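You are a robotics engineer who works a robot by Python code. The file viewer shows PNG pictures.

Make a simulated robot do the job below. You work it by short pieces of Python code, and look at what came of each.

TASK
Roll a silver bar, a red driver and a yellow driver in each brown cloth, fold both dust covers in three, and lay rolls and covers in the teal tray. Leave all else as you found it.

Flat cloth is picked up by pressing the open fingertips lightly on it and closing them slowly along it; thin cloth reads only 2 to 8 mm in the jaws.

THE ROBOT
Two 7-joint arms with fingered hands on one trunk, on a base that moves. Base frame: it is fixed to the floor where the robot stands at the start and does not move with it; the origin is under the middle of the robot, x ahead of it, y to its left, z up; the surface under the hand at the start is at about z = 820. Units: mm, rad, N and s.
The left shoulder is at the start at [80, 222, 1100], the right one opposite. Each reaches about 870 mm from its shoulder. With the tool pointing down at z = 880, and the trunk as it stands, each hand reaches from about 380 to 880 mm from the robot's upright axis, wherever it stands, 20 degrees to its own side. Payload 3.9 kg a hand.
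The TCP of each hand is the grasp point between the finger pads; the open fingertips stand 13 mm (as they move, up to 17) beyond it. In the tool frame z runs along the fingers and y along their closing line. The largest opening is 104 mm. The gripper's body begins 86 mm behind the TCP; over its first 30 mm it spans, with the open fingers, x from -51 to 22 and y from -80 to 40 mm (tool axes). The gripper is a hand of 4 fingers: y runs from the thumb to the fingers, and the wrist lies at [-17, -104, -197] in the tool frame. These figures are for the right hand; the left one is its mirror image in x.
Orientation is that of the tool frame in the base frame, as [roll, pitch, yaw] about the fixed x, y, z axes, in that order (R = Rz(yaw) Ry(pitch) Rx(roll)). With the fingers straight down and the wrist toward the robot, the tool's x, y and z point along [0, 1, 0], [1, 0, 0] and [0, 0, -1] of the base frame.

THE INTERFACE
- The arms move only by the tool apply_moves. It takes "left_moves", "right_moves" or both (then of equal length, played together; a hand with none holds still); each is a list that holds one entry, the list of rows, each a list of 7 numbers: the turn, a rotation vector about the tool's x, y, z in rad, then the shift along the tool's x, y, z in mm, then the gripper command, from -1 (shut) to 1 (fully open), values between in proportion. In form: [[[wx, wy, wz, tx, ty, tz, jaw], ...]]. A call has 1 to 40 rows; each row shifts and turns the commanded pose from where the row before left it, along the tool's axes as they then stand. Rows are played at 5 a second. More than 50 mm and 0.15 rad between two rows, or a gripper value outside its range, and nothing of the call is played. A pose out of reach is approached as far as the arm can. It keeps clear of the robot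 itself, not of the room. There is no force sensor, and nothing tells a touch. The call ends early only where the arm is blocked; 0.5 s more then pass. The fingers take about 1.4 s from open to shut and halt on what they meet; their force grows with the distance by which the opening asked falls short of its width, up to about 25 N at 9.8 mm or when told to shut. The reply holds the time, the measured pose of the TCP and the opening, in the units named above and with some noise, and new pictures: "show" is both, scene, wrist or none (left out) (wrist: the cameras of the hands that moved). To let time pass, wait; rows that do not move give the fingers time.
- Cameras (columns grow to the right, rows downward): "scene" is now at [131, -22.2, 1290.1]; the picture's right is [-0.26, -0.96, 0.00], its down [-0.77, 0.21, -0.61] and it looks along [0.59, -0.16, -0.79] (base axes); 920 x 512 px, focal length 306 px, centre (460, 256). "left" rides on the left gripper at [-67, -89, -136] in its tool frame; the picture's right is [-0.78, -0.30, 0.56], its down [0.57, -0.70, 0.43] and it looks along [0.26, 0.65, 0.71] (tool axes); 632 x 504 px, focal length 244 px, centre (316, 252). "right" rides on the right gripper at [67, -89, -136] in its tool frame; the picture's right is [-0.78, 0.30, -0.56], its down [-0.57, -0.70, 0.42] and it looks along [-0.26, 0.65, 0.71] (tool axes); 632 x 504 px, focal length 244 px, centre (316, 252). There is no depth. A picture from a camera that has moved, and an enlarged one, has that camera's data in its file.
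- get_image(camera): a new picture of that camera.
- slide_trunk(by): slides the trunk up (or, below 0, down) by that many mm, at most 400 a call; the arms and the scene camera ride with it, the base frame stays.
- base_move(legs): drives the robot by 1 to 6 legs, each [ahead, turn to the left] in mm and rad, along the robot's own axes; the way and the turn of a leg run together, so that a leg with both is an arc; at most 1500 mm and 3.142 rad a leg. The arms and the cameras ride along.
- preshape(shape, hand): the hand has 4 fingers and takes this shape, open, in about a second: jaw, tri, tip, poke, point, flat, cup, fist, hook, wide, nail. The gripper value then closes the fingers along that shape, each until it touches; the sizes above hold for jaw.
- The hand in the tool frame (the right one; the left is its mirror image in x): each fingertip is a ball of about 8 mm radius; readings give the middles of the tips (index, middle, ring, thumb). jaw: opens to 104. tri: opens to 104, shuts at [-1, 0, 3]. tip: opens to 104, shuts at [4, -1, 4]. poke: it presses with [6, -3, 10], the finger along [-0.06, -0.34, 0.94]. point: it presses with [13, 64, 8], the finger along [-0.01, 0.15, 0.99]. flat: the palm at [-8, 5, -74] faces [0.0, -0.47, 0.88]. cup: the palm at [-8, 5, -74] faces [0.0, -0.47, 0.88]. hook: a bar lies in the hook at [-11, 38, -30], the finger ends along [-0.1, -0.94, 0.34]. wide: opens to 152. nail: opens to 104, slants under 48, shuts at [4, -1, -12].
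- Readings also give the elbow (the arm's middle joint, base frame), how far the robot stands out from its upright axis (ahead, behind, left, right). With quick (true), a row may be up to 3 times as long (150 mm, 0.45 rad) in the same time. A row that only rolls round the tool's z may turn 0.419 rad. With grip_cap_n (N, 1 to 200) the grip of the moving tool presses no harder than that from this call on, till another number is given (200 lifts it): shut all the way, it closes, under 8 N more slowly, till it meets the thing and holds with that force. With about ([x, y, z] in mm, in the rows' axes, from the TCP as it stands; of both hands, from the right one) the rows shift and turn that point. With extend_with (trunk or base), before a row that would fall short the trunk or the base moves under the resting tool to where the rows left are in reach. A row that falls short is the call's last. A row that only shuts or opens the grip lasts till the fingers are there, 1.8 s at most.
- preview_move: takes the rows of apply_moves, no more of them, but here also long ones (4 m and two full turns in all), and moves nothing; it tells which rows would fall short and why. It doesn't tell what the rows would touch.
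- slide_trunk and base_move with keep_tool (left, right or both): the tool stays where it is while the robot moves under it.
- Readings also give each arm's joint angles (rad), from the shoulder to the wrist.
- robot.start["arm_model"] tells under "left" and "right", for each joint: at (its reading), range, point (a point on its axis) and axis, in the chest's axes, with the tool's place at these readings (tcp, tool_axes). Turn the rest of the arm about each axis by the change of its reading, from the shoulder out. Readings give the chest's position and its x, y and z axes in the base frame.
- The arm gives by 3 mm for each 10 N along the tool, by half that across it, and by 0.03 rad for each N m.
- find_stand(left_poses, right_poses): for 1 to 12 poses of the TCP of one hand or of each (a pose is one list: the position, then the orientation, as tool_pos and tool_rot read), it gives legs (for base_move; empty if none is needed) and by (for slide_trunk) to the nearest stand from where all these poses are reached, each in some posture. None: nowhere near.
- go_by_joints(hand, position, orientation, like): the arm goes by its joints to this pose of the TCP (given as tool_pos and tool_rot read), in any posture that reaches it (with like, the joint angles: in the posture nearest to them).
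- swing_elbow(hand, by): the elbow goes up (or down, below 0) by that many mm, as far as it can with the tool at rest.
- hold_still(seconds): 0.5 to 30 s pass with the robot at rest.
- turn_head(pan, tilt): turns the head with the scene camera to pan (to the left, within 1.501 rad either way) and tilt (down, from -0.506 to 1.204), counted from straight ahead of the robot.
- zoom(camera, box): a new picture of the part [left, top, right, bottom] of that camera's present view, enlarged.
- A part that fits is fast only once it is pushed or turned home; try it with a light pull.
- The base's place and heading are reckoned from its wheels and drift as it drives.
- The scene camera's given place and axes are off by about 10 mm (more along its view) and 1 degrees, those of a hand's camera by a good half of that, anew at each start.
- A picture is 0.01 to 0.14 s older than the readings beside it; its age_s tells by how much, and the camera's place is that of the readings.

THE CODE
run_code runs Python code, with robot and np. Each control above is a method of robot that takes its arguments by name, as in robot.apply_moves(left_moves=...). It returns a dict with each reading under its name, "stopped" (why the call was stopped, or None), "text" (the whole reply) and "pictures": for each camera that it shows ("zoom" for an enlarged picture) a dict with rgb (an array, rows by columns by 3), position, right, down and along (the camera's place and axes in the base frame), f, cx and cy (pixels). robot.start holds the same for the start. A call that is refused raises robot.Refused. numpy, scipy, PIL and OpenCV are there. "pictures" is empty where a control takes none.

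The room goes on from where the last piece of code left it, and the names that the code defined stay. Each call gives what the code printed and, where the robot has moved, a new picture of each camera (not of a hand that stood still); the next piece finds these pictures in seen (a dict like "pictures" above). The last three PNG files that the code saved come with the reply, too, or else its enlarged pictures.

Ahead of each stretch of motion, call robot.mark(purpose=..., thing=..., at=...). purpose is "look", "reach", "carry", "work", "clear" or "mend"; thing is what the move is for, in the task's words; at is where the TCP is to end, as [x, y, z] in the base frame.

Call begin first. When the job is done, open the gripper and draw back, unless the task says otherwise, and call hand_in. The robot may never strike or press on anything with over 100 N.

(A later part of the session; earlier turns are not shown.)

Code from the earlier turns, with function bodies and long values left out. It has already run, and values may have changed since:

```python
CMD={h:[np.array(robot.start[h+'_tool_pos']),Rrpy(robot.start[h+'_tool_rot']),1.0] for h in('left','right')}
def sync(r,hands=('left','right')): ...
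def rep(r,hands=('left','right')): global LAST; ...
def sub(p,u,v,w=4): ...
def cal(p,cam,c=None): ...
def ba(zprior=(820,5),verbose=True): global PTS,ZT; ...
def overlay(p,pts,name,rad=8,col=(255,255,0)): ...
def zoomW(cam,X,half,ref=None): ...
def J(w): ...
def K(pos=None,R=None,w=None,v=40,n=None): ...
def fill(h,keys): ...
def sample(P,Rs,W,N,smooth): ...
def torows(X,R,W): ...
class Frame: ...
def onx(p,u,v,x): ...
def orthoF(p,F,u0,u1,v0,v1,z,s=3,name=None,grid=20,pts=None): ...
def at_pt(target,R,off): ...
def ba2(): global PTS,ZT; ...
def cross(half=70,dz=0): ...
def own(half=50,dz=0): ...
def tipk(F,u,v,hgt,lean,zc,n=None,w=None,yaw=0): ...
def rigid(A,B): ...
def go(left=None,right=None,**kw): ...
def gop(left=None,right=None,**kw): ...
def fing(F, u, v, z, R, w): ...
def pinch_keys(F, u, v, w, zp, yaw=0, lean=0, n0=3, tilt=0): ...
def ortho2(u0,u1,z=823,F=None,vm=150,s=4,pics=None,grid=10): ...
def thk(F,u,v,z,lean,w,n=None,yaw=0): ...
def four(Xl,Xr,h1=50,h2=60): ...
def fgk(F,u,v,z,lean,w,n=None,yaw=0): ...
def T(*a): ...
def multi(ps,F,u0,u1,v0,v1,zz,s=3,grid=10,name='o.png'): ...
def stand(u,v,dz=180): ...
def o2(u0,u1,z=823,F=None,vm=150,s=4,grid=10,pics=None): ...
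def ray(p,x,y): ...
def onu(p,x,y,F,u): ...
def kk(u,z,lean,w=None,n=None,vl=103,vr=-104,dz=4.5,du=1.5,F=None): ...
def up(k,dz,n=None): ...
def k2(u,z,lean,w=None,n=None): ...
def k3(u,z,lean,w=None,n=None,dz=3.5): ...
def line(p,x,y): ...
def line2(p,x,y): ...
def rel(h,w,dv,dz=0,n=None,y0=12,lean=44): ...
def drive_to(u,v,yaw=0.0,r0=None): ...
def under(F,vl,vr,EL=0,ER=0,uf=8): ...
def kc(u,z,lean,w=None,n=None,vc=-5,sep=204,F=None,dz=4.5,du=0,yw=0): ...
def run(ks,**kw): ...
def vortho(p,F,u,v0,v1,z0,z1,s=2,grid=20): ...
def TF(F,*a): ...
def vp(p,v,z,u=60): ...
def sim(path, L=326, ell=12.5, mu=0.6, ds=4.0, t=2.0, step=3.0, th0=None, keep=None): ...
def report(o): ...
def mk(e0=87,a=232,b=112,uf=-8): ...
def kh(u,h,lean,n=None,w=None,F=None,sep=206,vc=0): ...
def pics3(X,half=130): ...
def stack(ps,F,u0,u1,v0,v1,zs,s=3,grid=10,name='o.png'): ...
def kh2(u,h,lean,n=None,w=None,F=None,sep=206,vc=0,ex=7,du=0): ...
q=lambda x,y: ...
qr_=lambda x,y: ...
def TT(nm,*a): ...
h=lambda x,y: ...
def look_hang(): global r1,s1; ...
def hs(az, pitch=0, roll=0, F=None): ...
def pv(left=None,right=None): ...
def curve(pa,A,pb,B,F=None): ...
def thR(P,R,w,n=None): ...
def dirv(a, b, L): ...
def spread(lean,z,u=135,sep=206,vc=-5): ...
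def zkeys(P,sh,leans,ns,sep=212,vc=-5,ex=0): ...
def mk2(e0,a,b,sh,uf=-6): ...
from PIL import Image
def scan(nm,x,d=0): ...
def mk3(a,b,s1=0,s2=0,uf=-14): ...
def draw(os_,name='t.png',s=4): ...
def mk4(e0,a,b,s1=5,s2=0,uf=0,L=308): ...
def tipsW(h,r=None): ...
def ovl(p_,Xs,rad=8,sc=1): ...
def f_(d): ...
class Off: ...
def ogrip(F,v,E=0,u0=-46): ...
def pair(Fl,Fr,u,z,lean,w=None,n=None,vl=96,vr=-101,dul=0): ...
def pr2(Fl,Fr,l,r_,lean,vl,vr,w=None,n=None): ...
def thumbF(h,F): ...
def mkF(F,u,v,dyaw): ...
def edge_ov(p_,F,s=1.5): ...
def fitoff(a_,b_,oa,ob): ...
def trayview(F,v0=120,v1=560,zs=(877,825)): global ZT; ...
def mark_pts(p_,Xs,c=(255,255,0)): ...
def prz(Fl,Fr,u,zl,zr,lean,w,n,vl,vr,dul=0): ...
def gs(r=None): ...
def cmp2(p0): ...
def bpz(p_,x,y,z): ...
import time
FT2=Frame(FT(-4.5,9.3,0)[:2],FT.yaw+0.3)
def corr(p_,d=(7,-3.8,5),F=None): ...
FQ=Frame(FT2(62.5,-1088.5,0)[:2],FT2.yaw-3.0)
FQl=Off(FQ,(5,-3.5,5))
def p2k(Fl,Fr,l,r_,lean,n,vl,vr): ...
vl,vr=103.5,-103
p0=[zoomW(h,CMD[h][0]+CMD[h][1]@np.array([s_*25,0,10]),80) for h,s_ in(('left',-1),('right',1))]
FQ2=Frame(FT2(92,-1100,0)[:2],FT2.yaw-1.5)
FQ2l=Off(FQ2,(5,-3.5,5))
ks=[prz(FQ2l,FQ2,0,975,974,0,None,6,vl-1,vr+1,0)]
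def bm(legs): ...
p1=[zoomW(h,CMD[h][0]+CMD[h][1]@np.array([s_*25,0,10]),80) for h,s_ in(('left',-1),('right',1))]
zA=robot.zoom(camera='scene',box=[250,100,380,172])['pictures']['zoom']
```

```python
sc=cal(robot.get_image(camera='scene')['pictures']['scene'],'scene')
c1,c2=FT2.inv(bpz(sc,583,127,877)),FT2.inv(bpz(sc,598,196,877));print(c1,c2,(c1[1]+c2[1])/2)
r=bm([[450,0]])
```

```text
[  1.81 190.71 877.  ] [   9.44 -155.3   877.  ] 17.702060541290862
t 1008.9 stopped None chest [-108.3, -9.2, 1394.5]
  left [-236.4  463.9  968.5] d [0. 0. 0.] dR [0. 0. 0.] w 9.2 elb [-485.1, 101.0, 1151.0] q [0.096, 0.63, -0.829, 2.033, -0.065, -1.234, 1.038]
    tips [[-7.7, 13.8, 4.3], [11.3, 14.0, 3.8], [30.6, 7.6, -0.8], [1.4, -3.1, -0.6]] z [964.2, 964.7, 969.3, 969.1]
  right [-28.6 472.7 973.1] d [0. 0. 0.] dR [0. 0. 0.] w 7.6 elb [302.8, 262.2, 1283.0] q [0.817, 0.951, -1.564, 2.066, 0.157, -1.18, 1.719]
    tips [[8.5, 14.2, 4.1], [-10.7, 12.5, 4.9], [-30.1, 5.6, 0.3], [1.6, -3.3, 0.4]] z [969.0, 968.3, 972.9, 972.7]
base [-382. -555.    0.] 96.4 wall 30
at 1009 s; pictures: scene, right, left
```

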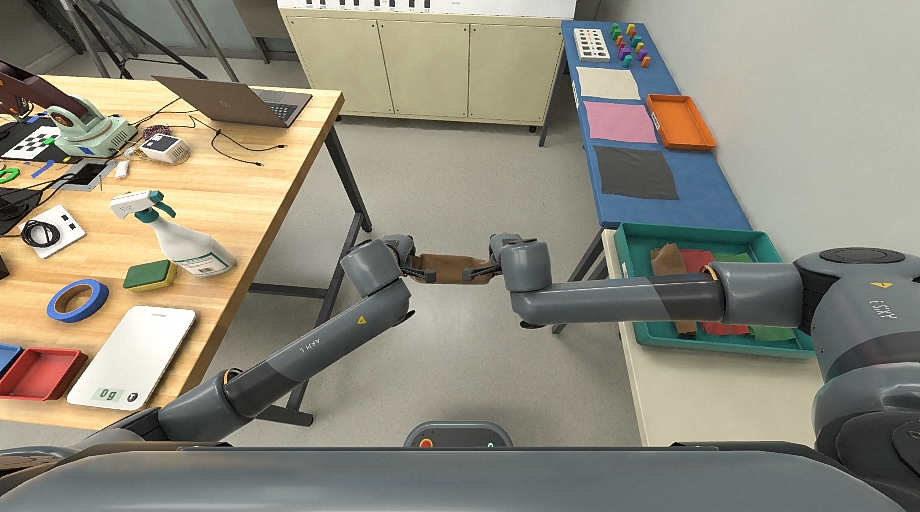

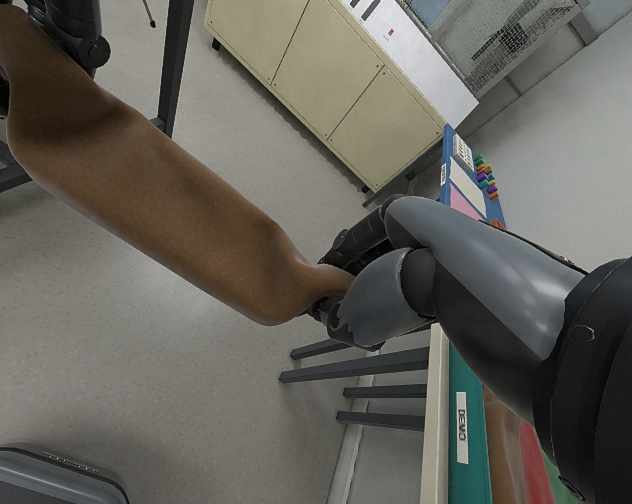

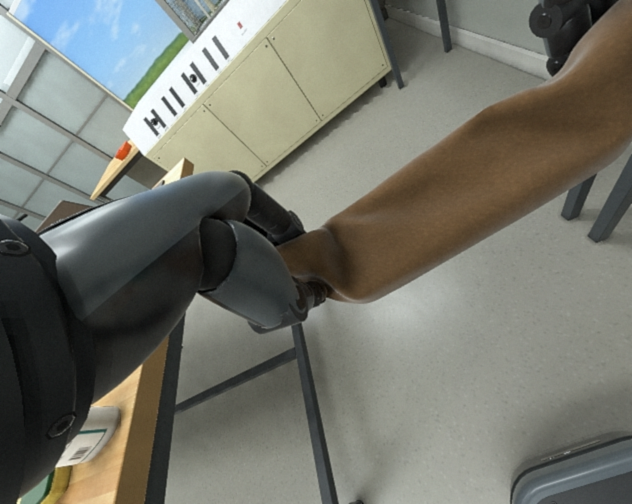

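```python
sc=cal(robot.get_image(camera='scene')['pictures']['scene'],'scene')
c1,c2=FT2.inv(bpz(sc,617,224,877)),FT2.inv(bpz(sc,640,345,877));print(c1,c2,(c1[1]+c2[1])/2)
r=bm([[440,0],[140,-0.86]])
```

```text
[ -4.92 176.81 877.  ] [  -8.89 -175.37  877.  ] 0.7216793938078752
t 1031.4 stopped None chest [-63.1, 552.1, 1394.6]
  left [215.4 956.2 969.5] d [0. 0. 0.] dR [0. 0. 0.] w 9.2 elb [-220.9, 911.9, 1150.9] q [0.096, 0.63, -0.829, 2.033, -0.065, -1.234, 1.038]
    tips [[-7.7, 13.8, 4.3], [10.7, 13.2, 2.7], [30.6, 7.6, -0.8], [1.2, -3.1, -0.3]] z [965.2, 966.8, 970.3, 969.8]
  right [356.4 802.8 973.8] d [0. 0. 0.] dR [0. 0. 0.] w 7.6 elb [411.0, 415.0, 1283.0] q [0.817, 0.951, -1.564, 2.066, 0.159, -1.178, 1.719]
    tips [[8.5, 14.2, 4.1], [-10.7, 12.5, 4.9], [-30.1, 5.6, 0.3], [-0.4, -3.4, 0.1]] z [969.7, 969.0, 973.6, 973.7]
base [-390.    9.    0.] 46.5 wall 191
at 1031 s; pictures: scene, right, left
```

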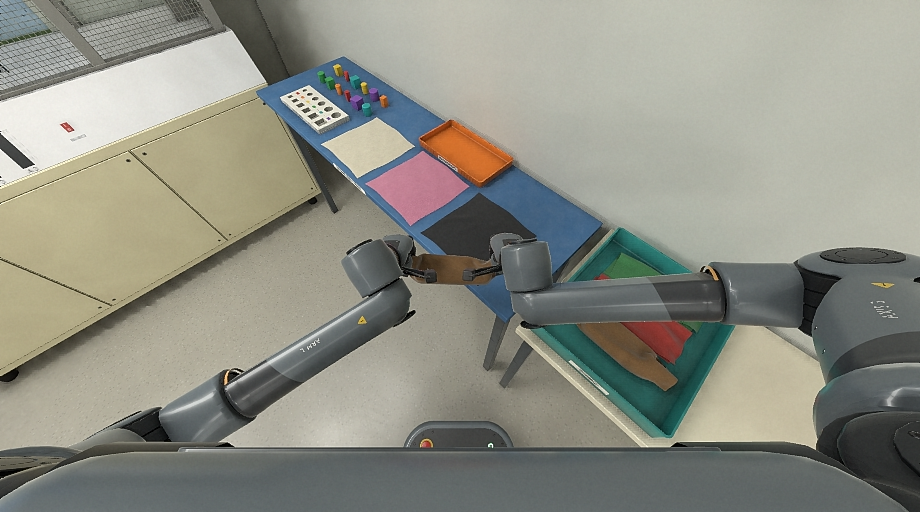

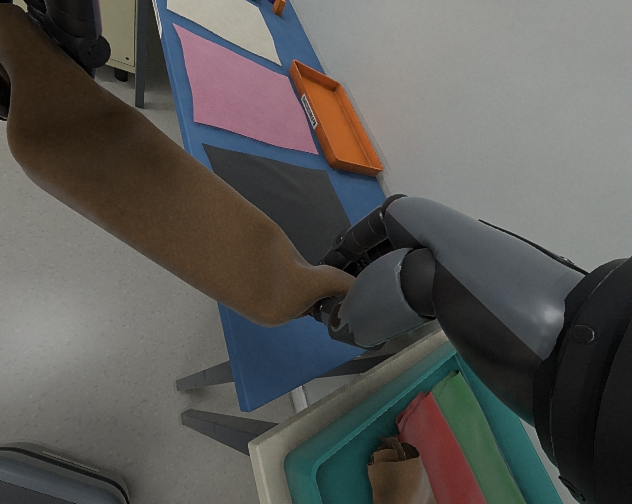

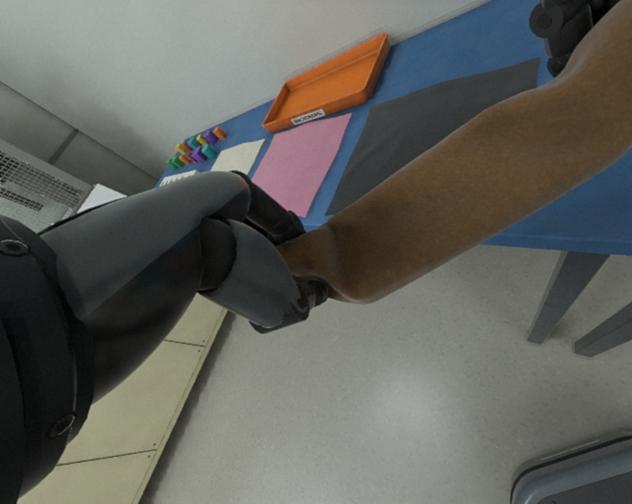

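```python
zA=robot.zoom(camera='right',box=[350,385,490,497])['pictures']['zoom'];Image.fromarray(zA['rgb']).resize((1264,1008),Image.LANCZOS).save('s.png')
r=bm([[0,-0.80]])
trayview(FT2,-220,220)
```

```text
t 1050.4 stopped None chest [-63.0, 551.8, 1394.6]
  left [421.7 626.8 969. ] d [0. 0. 0.] dR [0. 0. 0.] w 6.2 elb [90.0, 913.8, 1151.0] q [0.096, 0.63, -0.829, 2.033, -0.066, -1.234, 1.038]
    tips [[-8.6, 14.6, 3.9], [10.8, 11.9, 3.4], [29.7, 6.2, 0.3], [0.5, -2.7, 0.4]] z [965.1, 965.7, 968.8, 968.6]
  right [407.5 419.3 973.9] d [0. 0. 0.] dR [0. 0. 0.] w 7.6 elb [162.8, 113.0, 1283.1] q [0.817, 0.951, -1.564, 2.066, 0.157, -1.178, 1.719]
    tips [[8.4, 12.9, 4.0], [-10.7, 12.5, 4.9], [-30.1, 5.6, 0.3], [-0.4, -3.4, 0.1]] z [969.9, 969.1, 973.7, 973.8]
base [-391.    8.    0.] -0.3 wall 156
at 1051 s; pictures: scene, right, left, s.png, o.png
```

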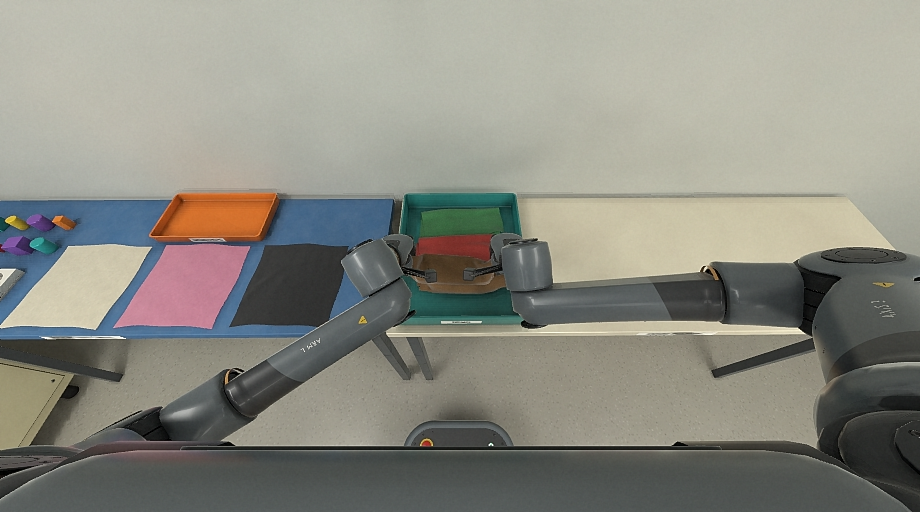

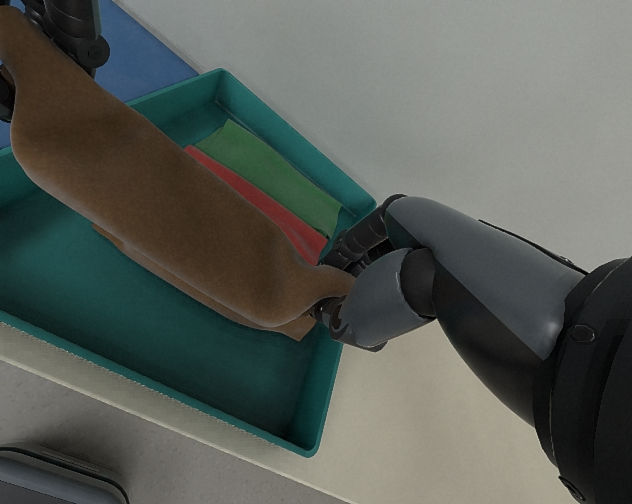

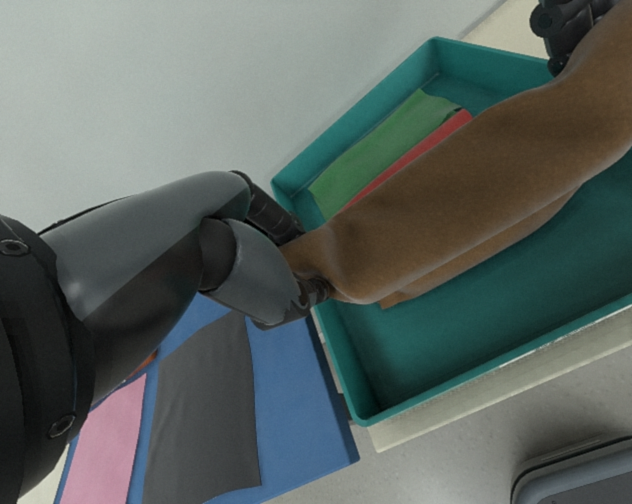

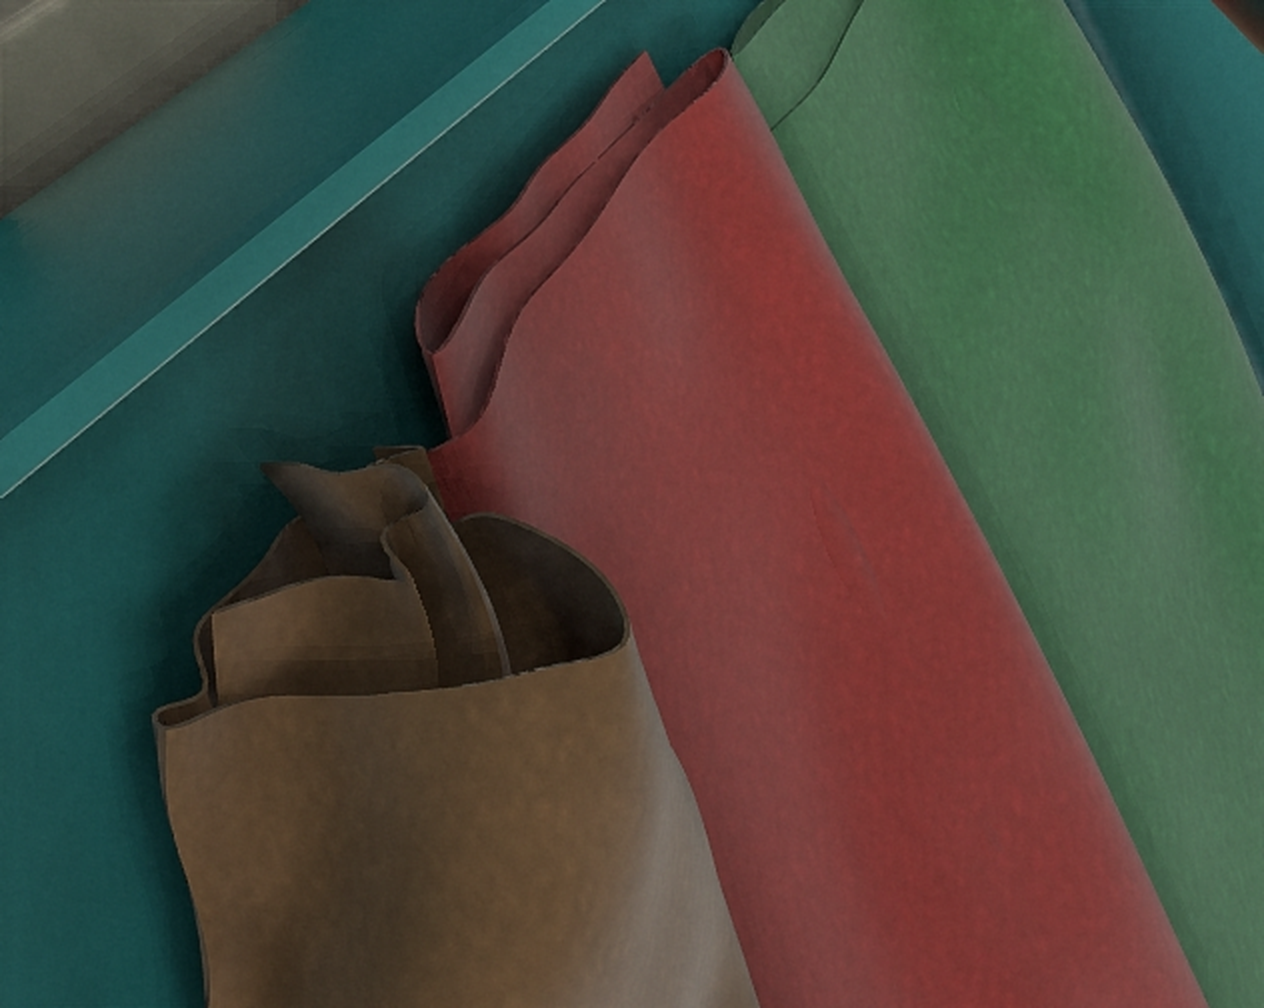

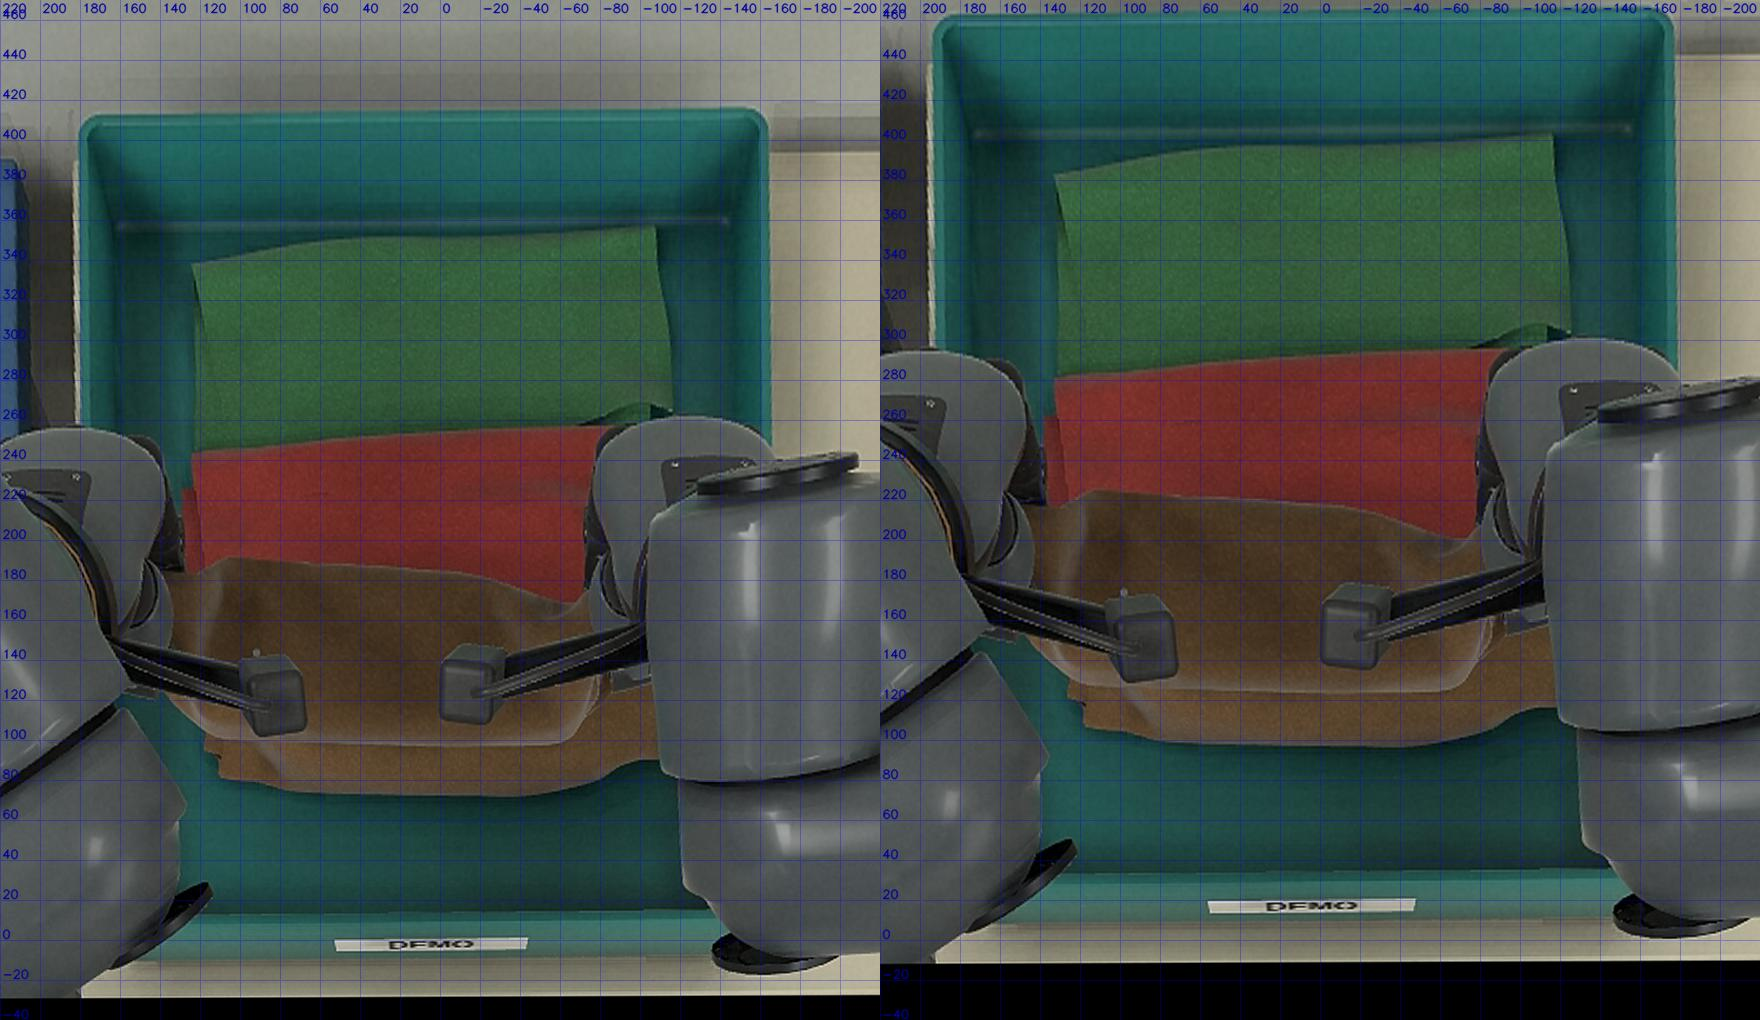

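```python
FT3=Frame(FT2(-1.3,4.2,0)[:2],FT2.yaw+0.6);FT3l=Off(FT3,(5,-3.5,5))
print(FT3l.inv(CMD['left'][0]),FT3.inv(CMD['right'][0]))
vl,vr=102.5,-102
ks=[prz(FT3l,FT3,100,925,924,2,None,4,vl+1,vr+1,0),prz(FT3l,FT3,72,895,894,5,None,3,vl,vr,0),prz(FT3l,FT3,61,875,874,7,None,2,vl,vr,-1)]
robot.mark(purpose="carry",thing="second roll",at=[float(x) for x in FT3l(59,vl,842)])
r=run(ks)
four(CMD['left'][0]+[-15,-20,-10],CMD['right'][0]+[-15,20,-10],90,90)
Image.fromarray(zoomW('scene',FT3(70,0,860),90)['rgb']).save('s.png')
```

```text
[ 94.25 121.13 974.  ] [ 92.02 -83.34 973.9 ]
t 1053.6 stopped None chest [-63.2, 552.0, 1394.1]
  left [385.5 610.9 869.7] d [-0.54 -0.12 -0.3 ] dR [0.1 0.  0.1] w 6.2 elb [79.0, 889.1, 1134.9] q [0.075, 0.532, -0.93, 1.789, -0.096, -1.126, 1.1]
    tips [[-8.6, 14.6, 3.9], [10.8, 11.9, 3.4], [29.7, 6.2, 0.3], [0.5, -2.7, 0.4]] z [864.0, 864.9, 868.7, 869.6]
  right [374.4 403.1 873.3] d [-0.66 -0.13 -0.7 ] dR [0.  0.  0.3] w 7.6 elb [146.8, 124.1, 1248.1] q [0.702, 0.876, -1.625, 1.854, 0.131, -1.007, 1.719]
    tips [[8.4, 12.9, 4.0], [-10.7, 12.5, 4.9], [-30.1, 5.6, 0.3], [-0.4, -3.4, 0.1]] z [867.8, 866.9, 872.3, 873.6]
at 1060 s; pictures: scene, right, left, x.png, s.png
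```

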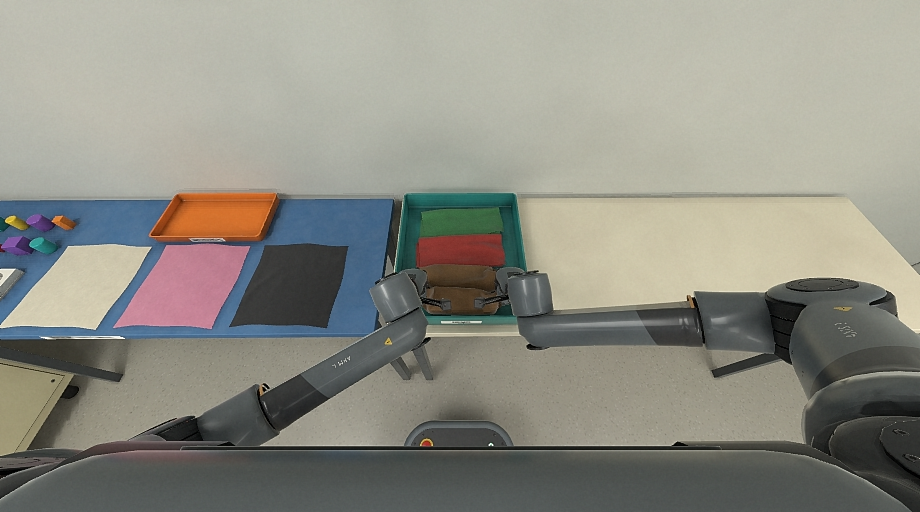

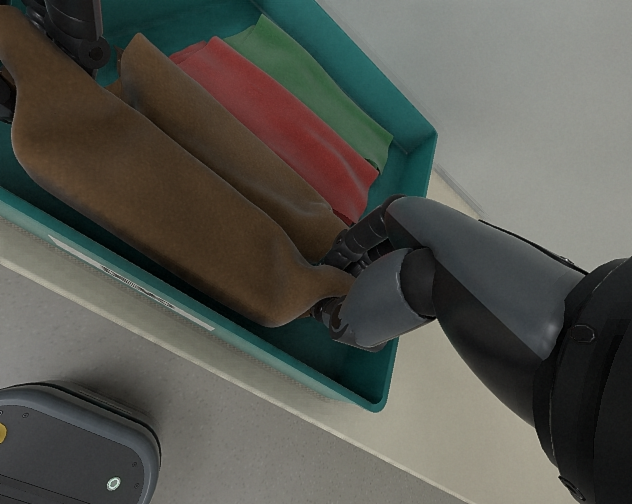

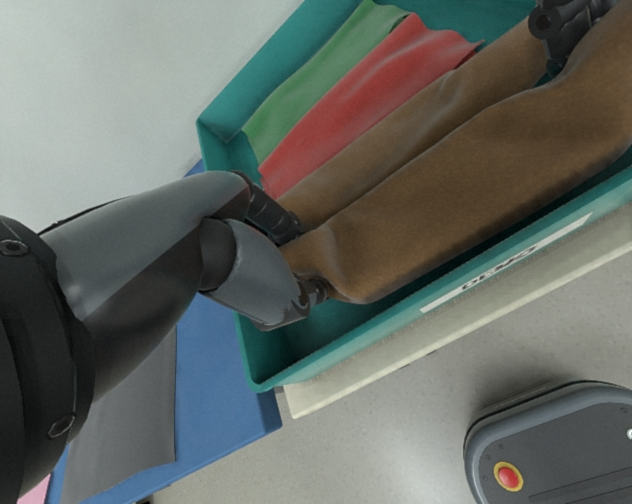

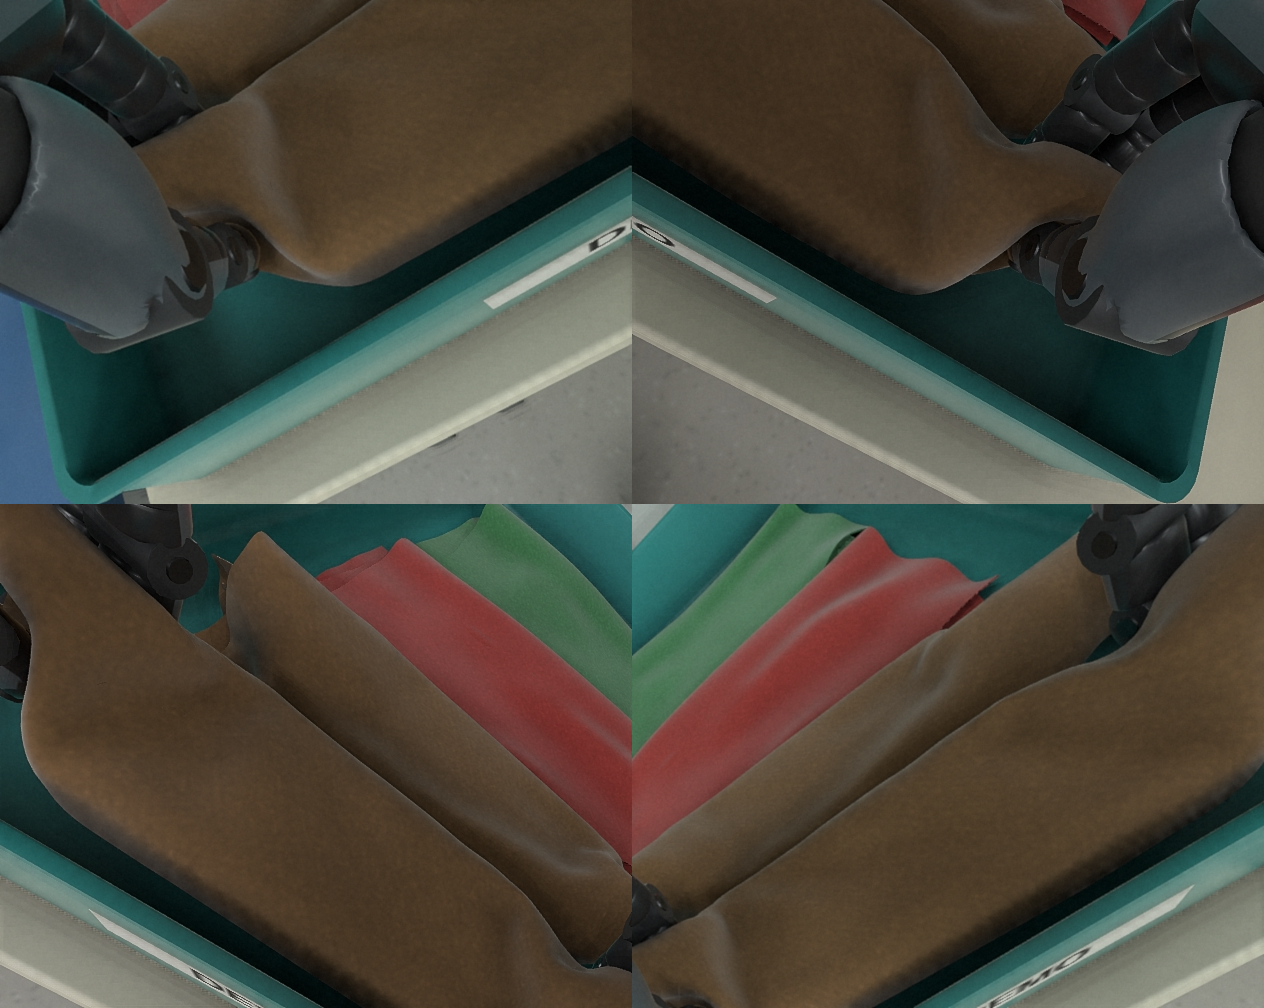

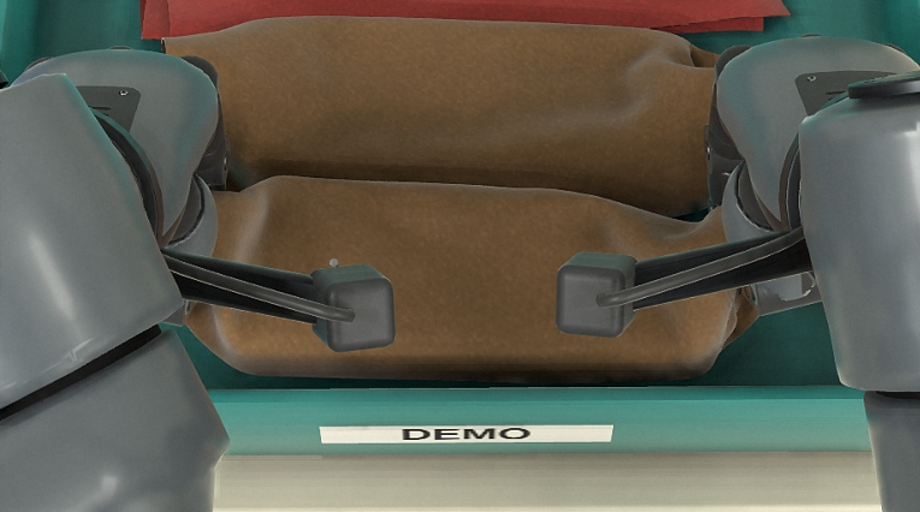

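```python
ks=[prz(FT3l,FT3,60,855,854,8,None,2,vl,vr,-1),prz(FT3l,FT3,60,841,840,8,None,3,vl+.5,vr-.5,-1)]
r=run(ks,quiet=True)
robot.mark(purpose="clear",thing="second roll",at=[float(x) for x in FT3l(66,vl+7,851)])
ks=[prz(FT3l,FT3,61,843,842,8,24,3,vl+1,vr-1,-1),prz(FT3l,FT3,67,851,850,8,48,4,vl+7,vr-7,-1)]
r=run(ks)
four(CMD['left'][0]+[-5,-20,0],CMD['right'][0]+[-5,20,0],90,90)
Image.fromarray(zoomW('scene',FT3(70,0,860),90)['rgb']).save('s.png')
```

```text
t 1068.7 stopped None chest [-63.0, 551.9, 1395.0]
  left [393.4 617.7 846.6] d [0.81 0.19 0.6 ] dR [ 0.2 -0.2  0. ] w 46.2 elb [83.0, 882.9, 1134.0] q [0.089, 0.513, -0.927, 1.696, -0.08, -1.063, 1.091]
    tips [[-9.8, 31.9, 4.0], [10.5, 31.8, 4.5], [32.1, 31.6, 0.1], [0.0, -32.0, 3.1]] z [838.3, 837.9, 842.3, 847.9]
  right [380.6 395.1 850.2] d [ 0.13 -0.66  0.2 ] dR [ 0.1 -0.2 -0.1] w 46.0 elb [148.9, 131.1, 1242.2] q [0.695, 0.843, -1.637, 1.758, 0.138, -0.946, 1.723]
    tips [[9.8, 30.7, 4.0], [-10.7, 31.6, 3.8], [-32.8, 32.1, 0.9], [-0.1, -33.3, 2.7]] z [842.1, 842.1, 844.9, 852.1]
at 1069 s; pictures: scene, right, left, x.png, s.png
```

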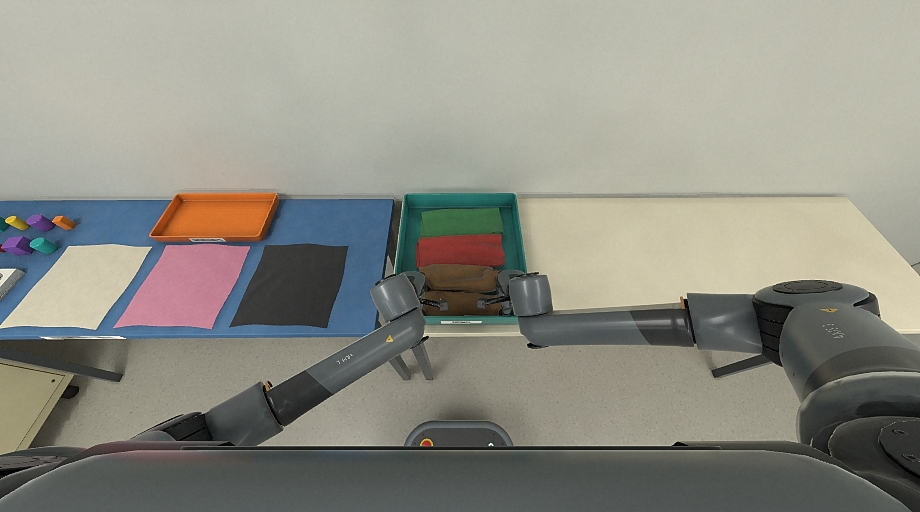

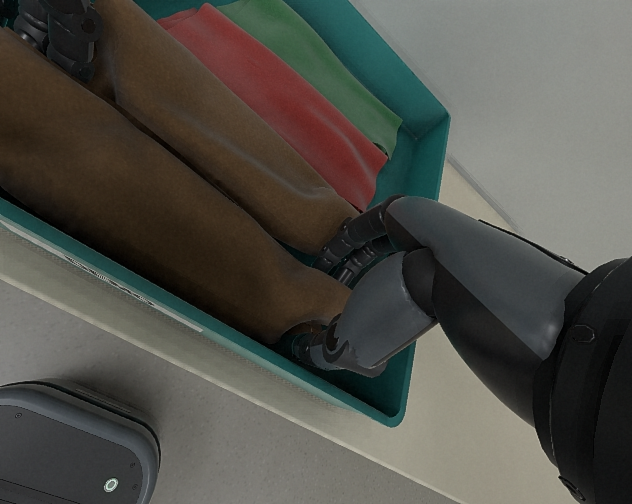

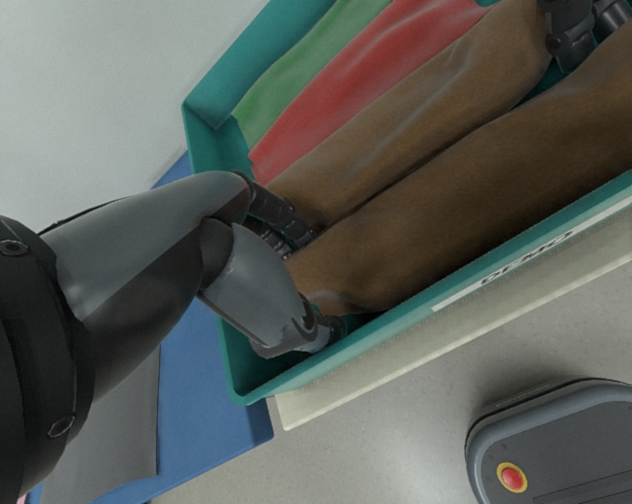

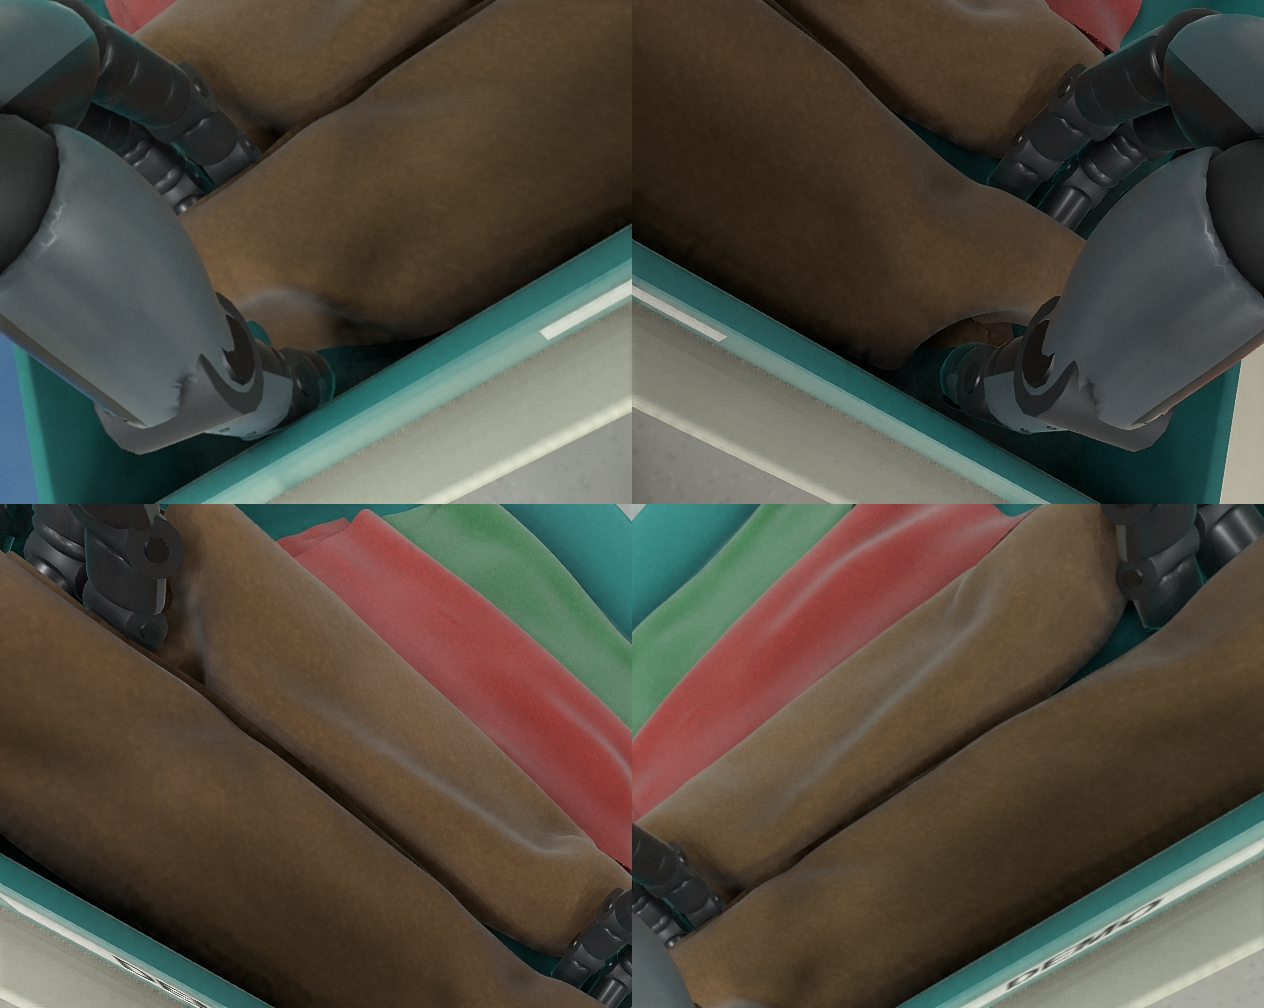

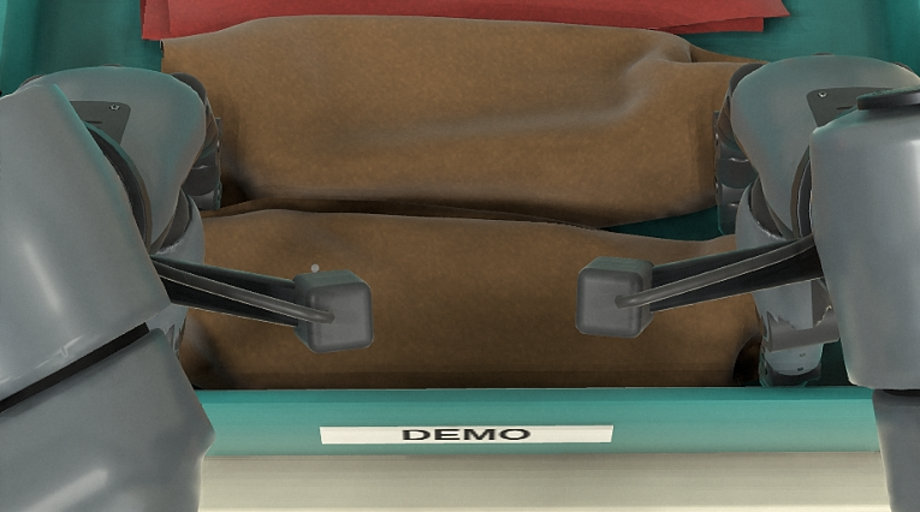

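```python
ks=[prz(FT3l,FT3,69,865,864,8,57,3,113,-113,-1),prz(FT3l,FT3,69,892,891,6,68,3,116,-116,-1),prz(FT3l,FT3,62,935,934,2,84,2,140,-140,0),prz(FT3l,FT3,20,1000,999,-5,100,5,250,-250,0)]
robot.mark(purpose="clear",thing="second roll",at=[float(x) for x in ks[-1][0]['pos']])
r=run(ks)
sc=zoomW('scene',FT3(200,0,840),200)
orthoF(sc,FT3,0,440,-200,200,835,s=2.5,name='s.png',grid=20)
a_=zoomW('left',FT3(100,110,840),85);b_=zoomW('right',FT3(100,-110,840),85)
c_=zoomW('left',FT3(290,110,830),110);d_=zoomW('right',FT3(290,-110,830),110)
Image.fromarray(np.vstack([np.hstack([a_['rgb'],b_['rgb']]),np.hstack([c_['rgb'],d_['rgb']])])).save('h.png')
```

```text
t 1071.9 stopped None chest [-62.8, 551.8, 1393.9]
  left [359.3 761.9 995.2] d [1.09 0.6  0.2 ] dR [-0.3  0.   0. ] w 97.8 elb [-19.0, 1013.0, 1243.7] q [-0.386, 1.045, -0.538, 2.332, -0.103, -0.916, 1.121]
    tips [[-11.7, 55.8, 4.1], [11.0, 58.3, 5.0], [34.8, 57.5, 1.3], [0.3, -58.0, 1.1]] z [996.1, 995.3, 998.8, 989.0]
  right [321.9 259.4 998.7] d [-0.22  0.33 -0.3 ] dR [ 0.2 -0.   0.1] w 92.9 elb [26.0, 34.0, 1392.0] q [0.557, 1.602, -1.564, 2.325, -0.262, -0.803, 1.908]
    tips [[11.4, 53.8, 4.3], [-11.6, 57.6, 3.9], [-35.0, 58.0, 0.8], [-0.2, -57.7, 1.5]] z [999.2, 999.8, 1002.8, 992.2]
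at 1078 s; pictures: scene, right, left, s.png, h.png
```

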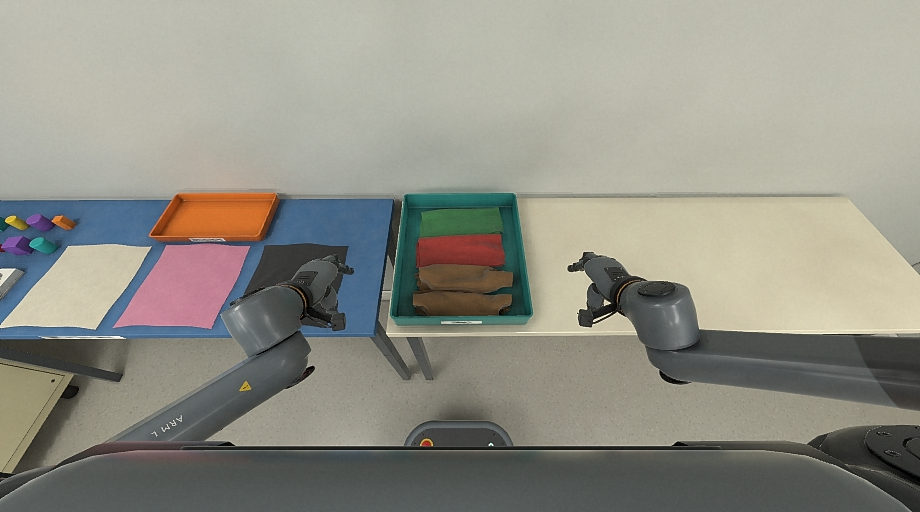

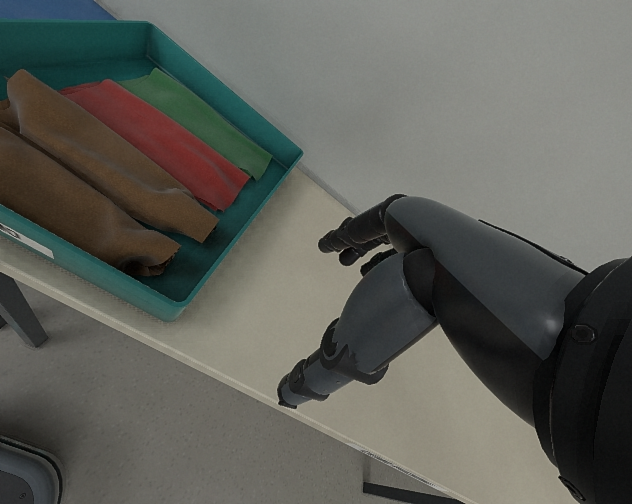

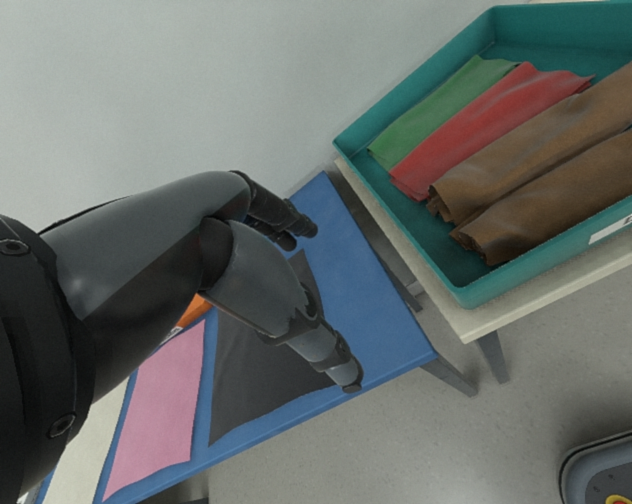

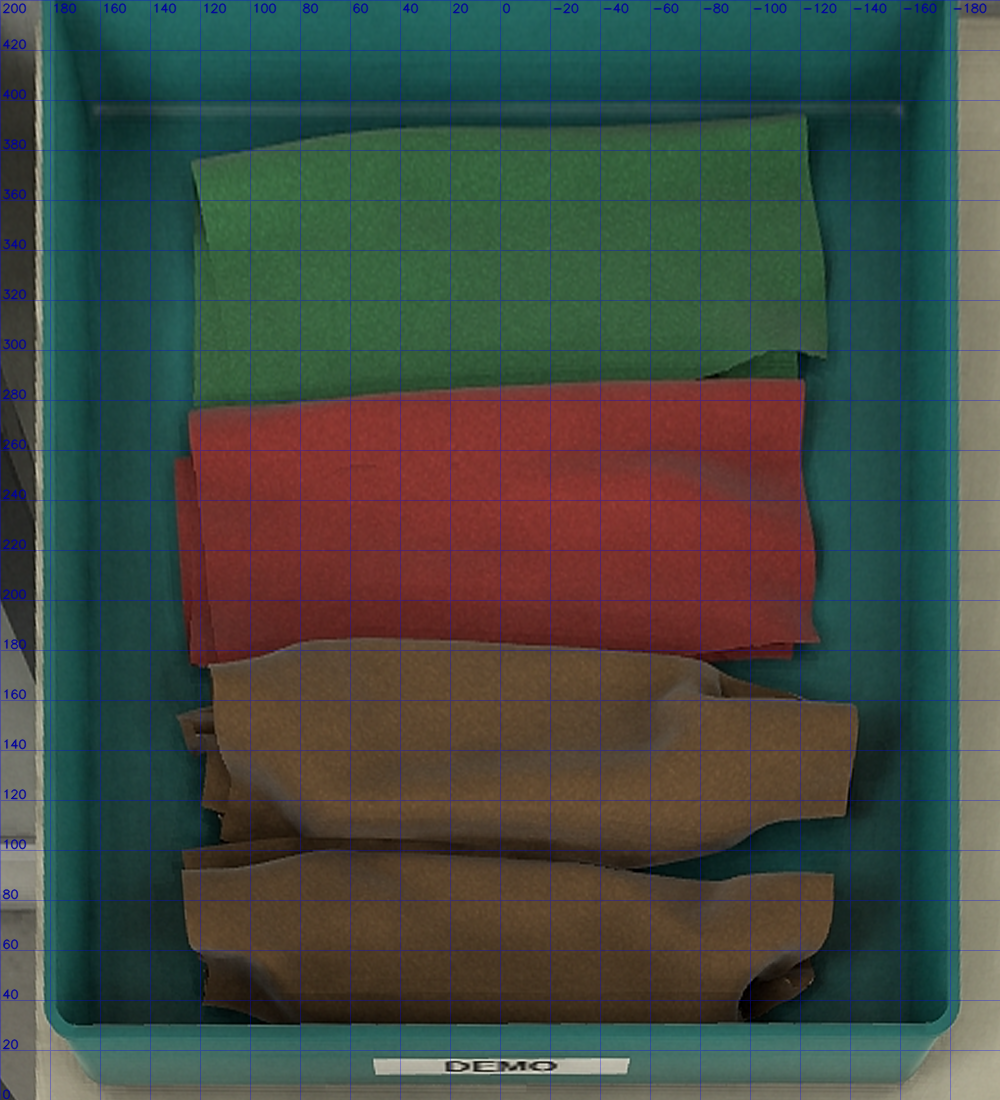

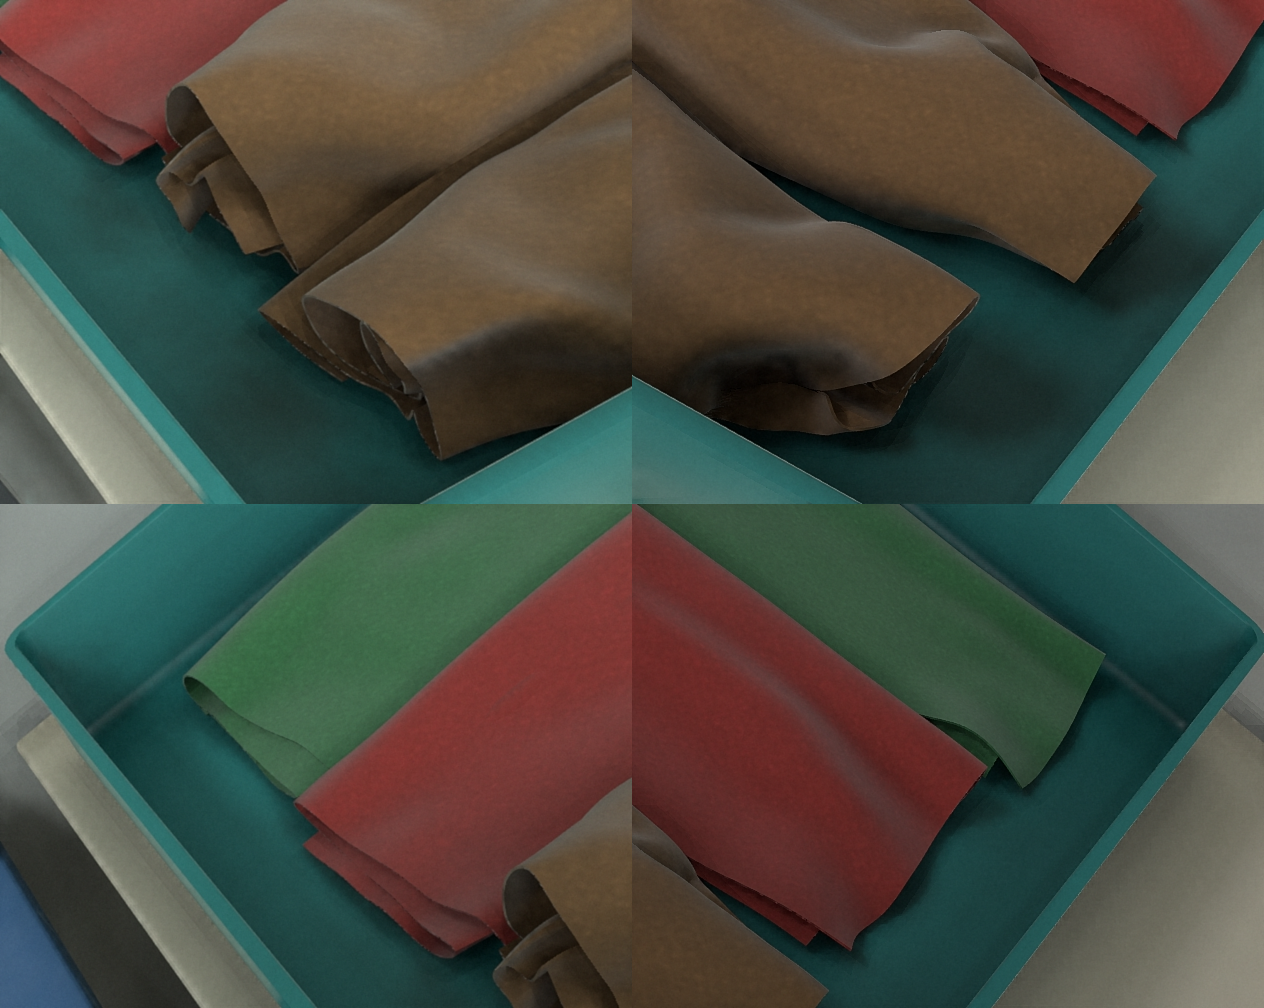

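```python
pl=robot.get_image(camera='left')['pictures']['left'];pr=robot.get_image(camera='right')['pictures']['right']
zl=cal(robot.zoom(camera='left',box=[352,132,422,188])['pictures']['zoom'],'left')
zr=cal(robot.zoom(camera='right',box=[222,132,292,188])['pictures']['zoom'],'right')
def br(im,g=0.7): return (255*(im/255.)**g).astype('u1')
Image.fromarray(br(np.hstack([zl['rgb'],zr['rgb']]))).resize((1896,756),Image.LANCZOS).save('h.png')
zs=zoomW('scene',FT3(335,110,828),45);zs2=zoomW('scene',FT3(345,-110,828),45)
Image.fromarray(br(np.hstack([zs['rgb'],zs2['rgb']]))).save('s.png')
orthoF(corr(zl,(5,-3.5,5),FT3),FT3,270,410,90,160,827,s=7,name='o.png',grid=10)
```

```text
at 1085 s; pictures: h.png, s.png, o.png
```

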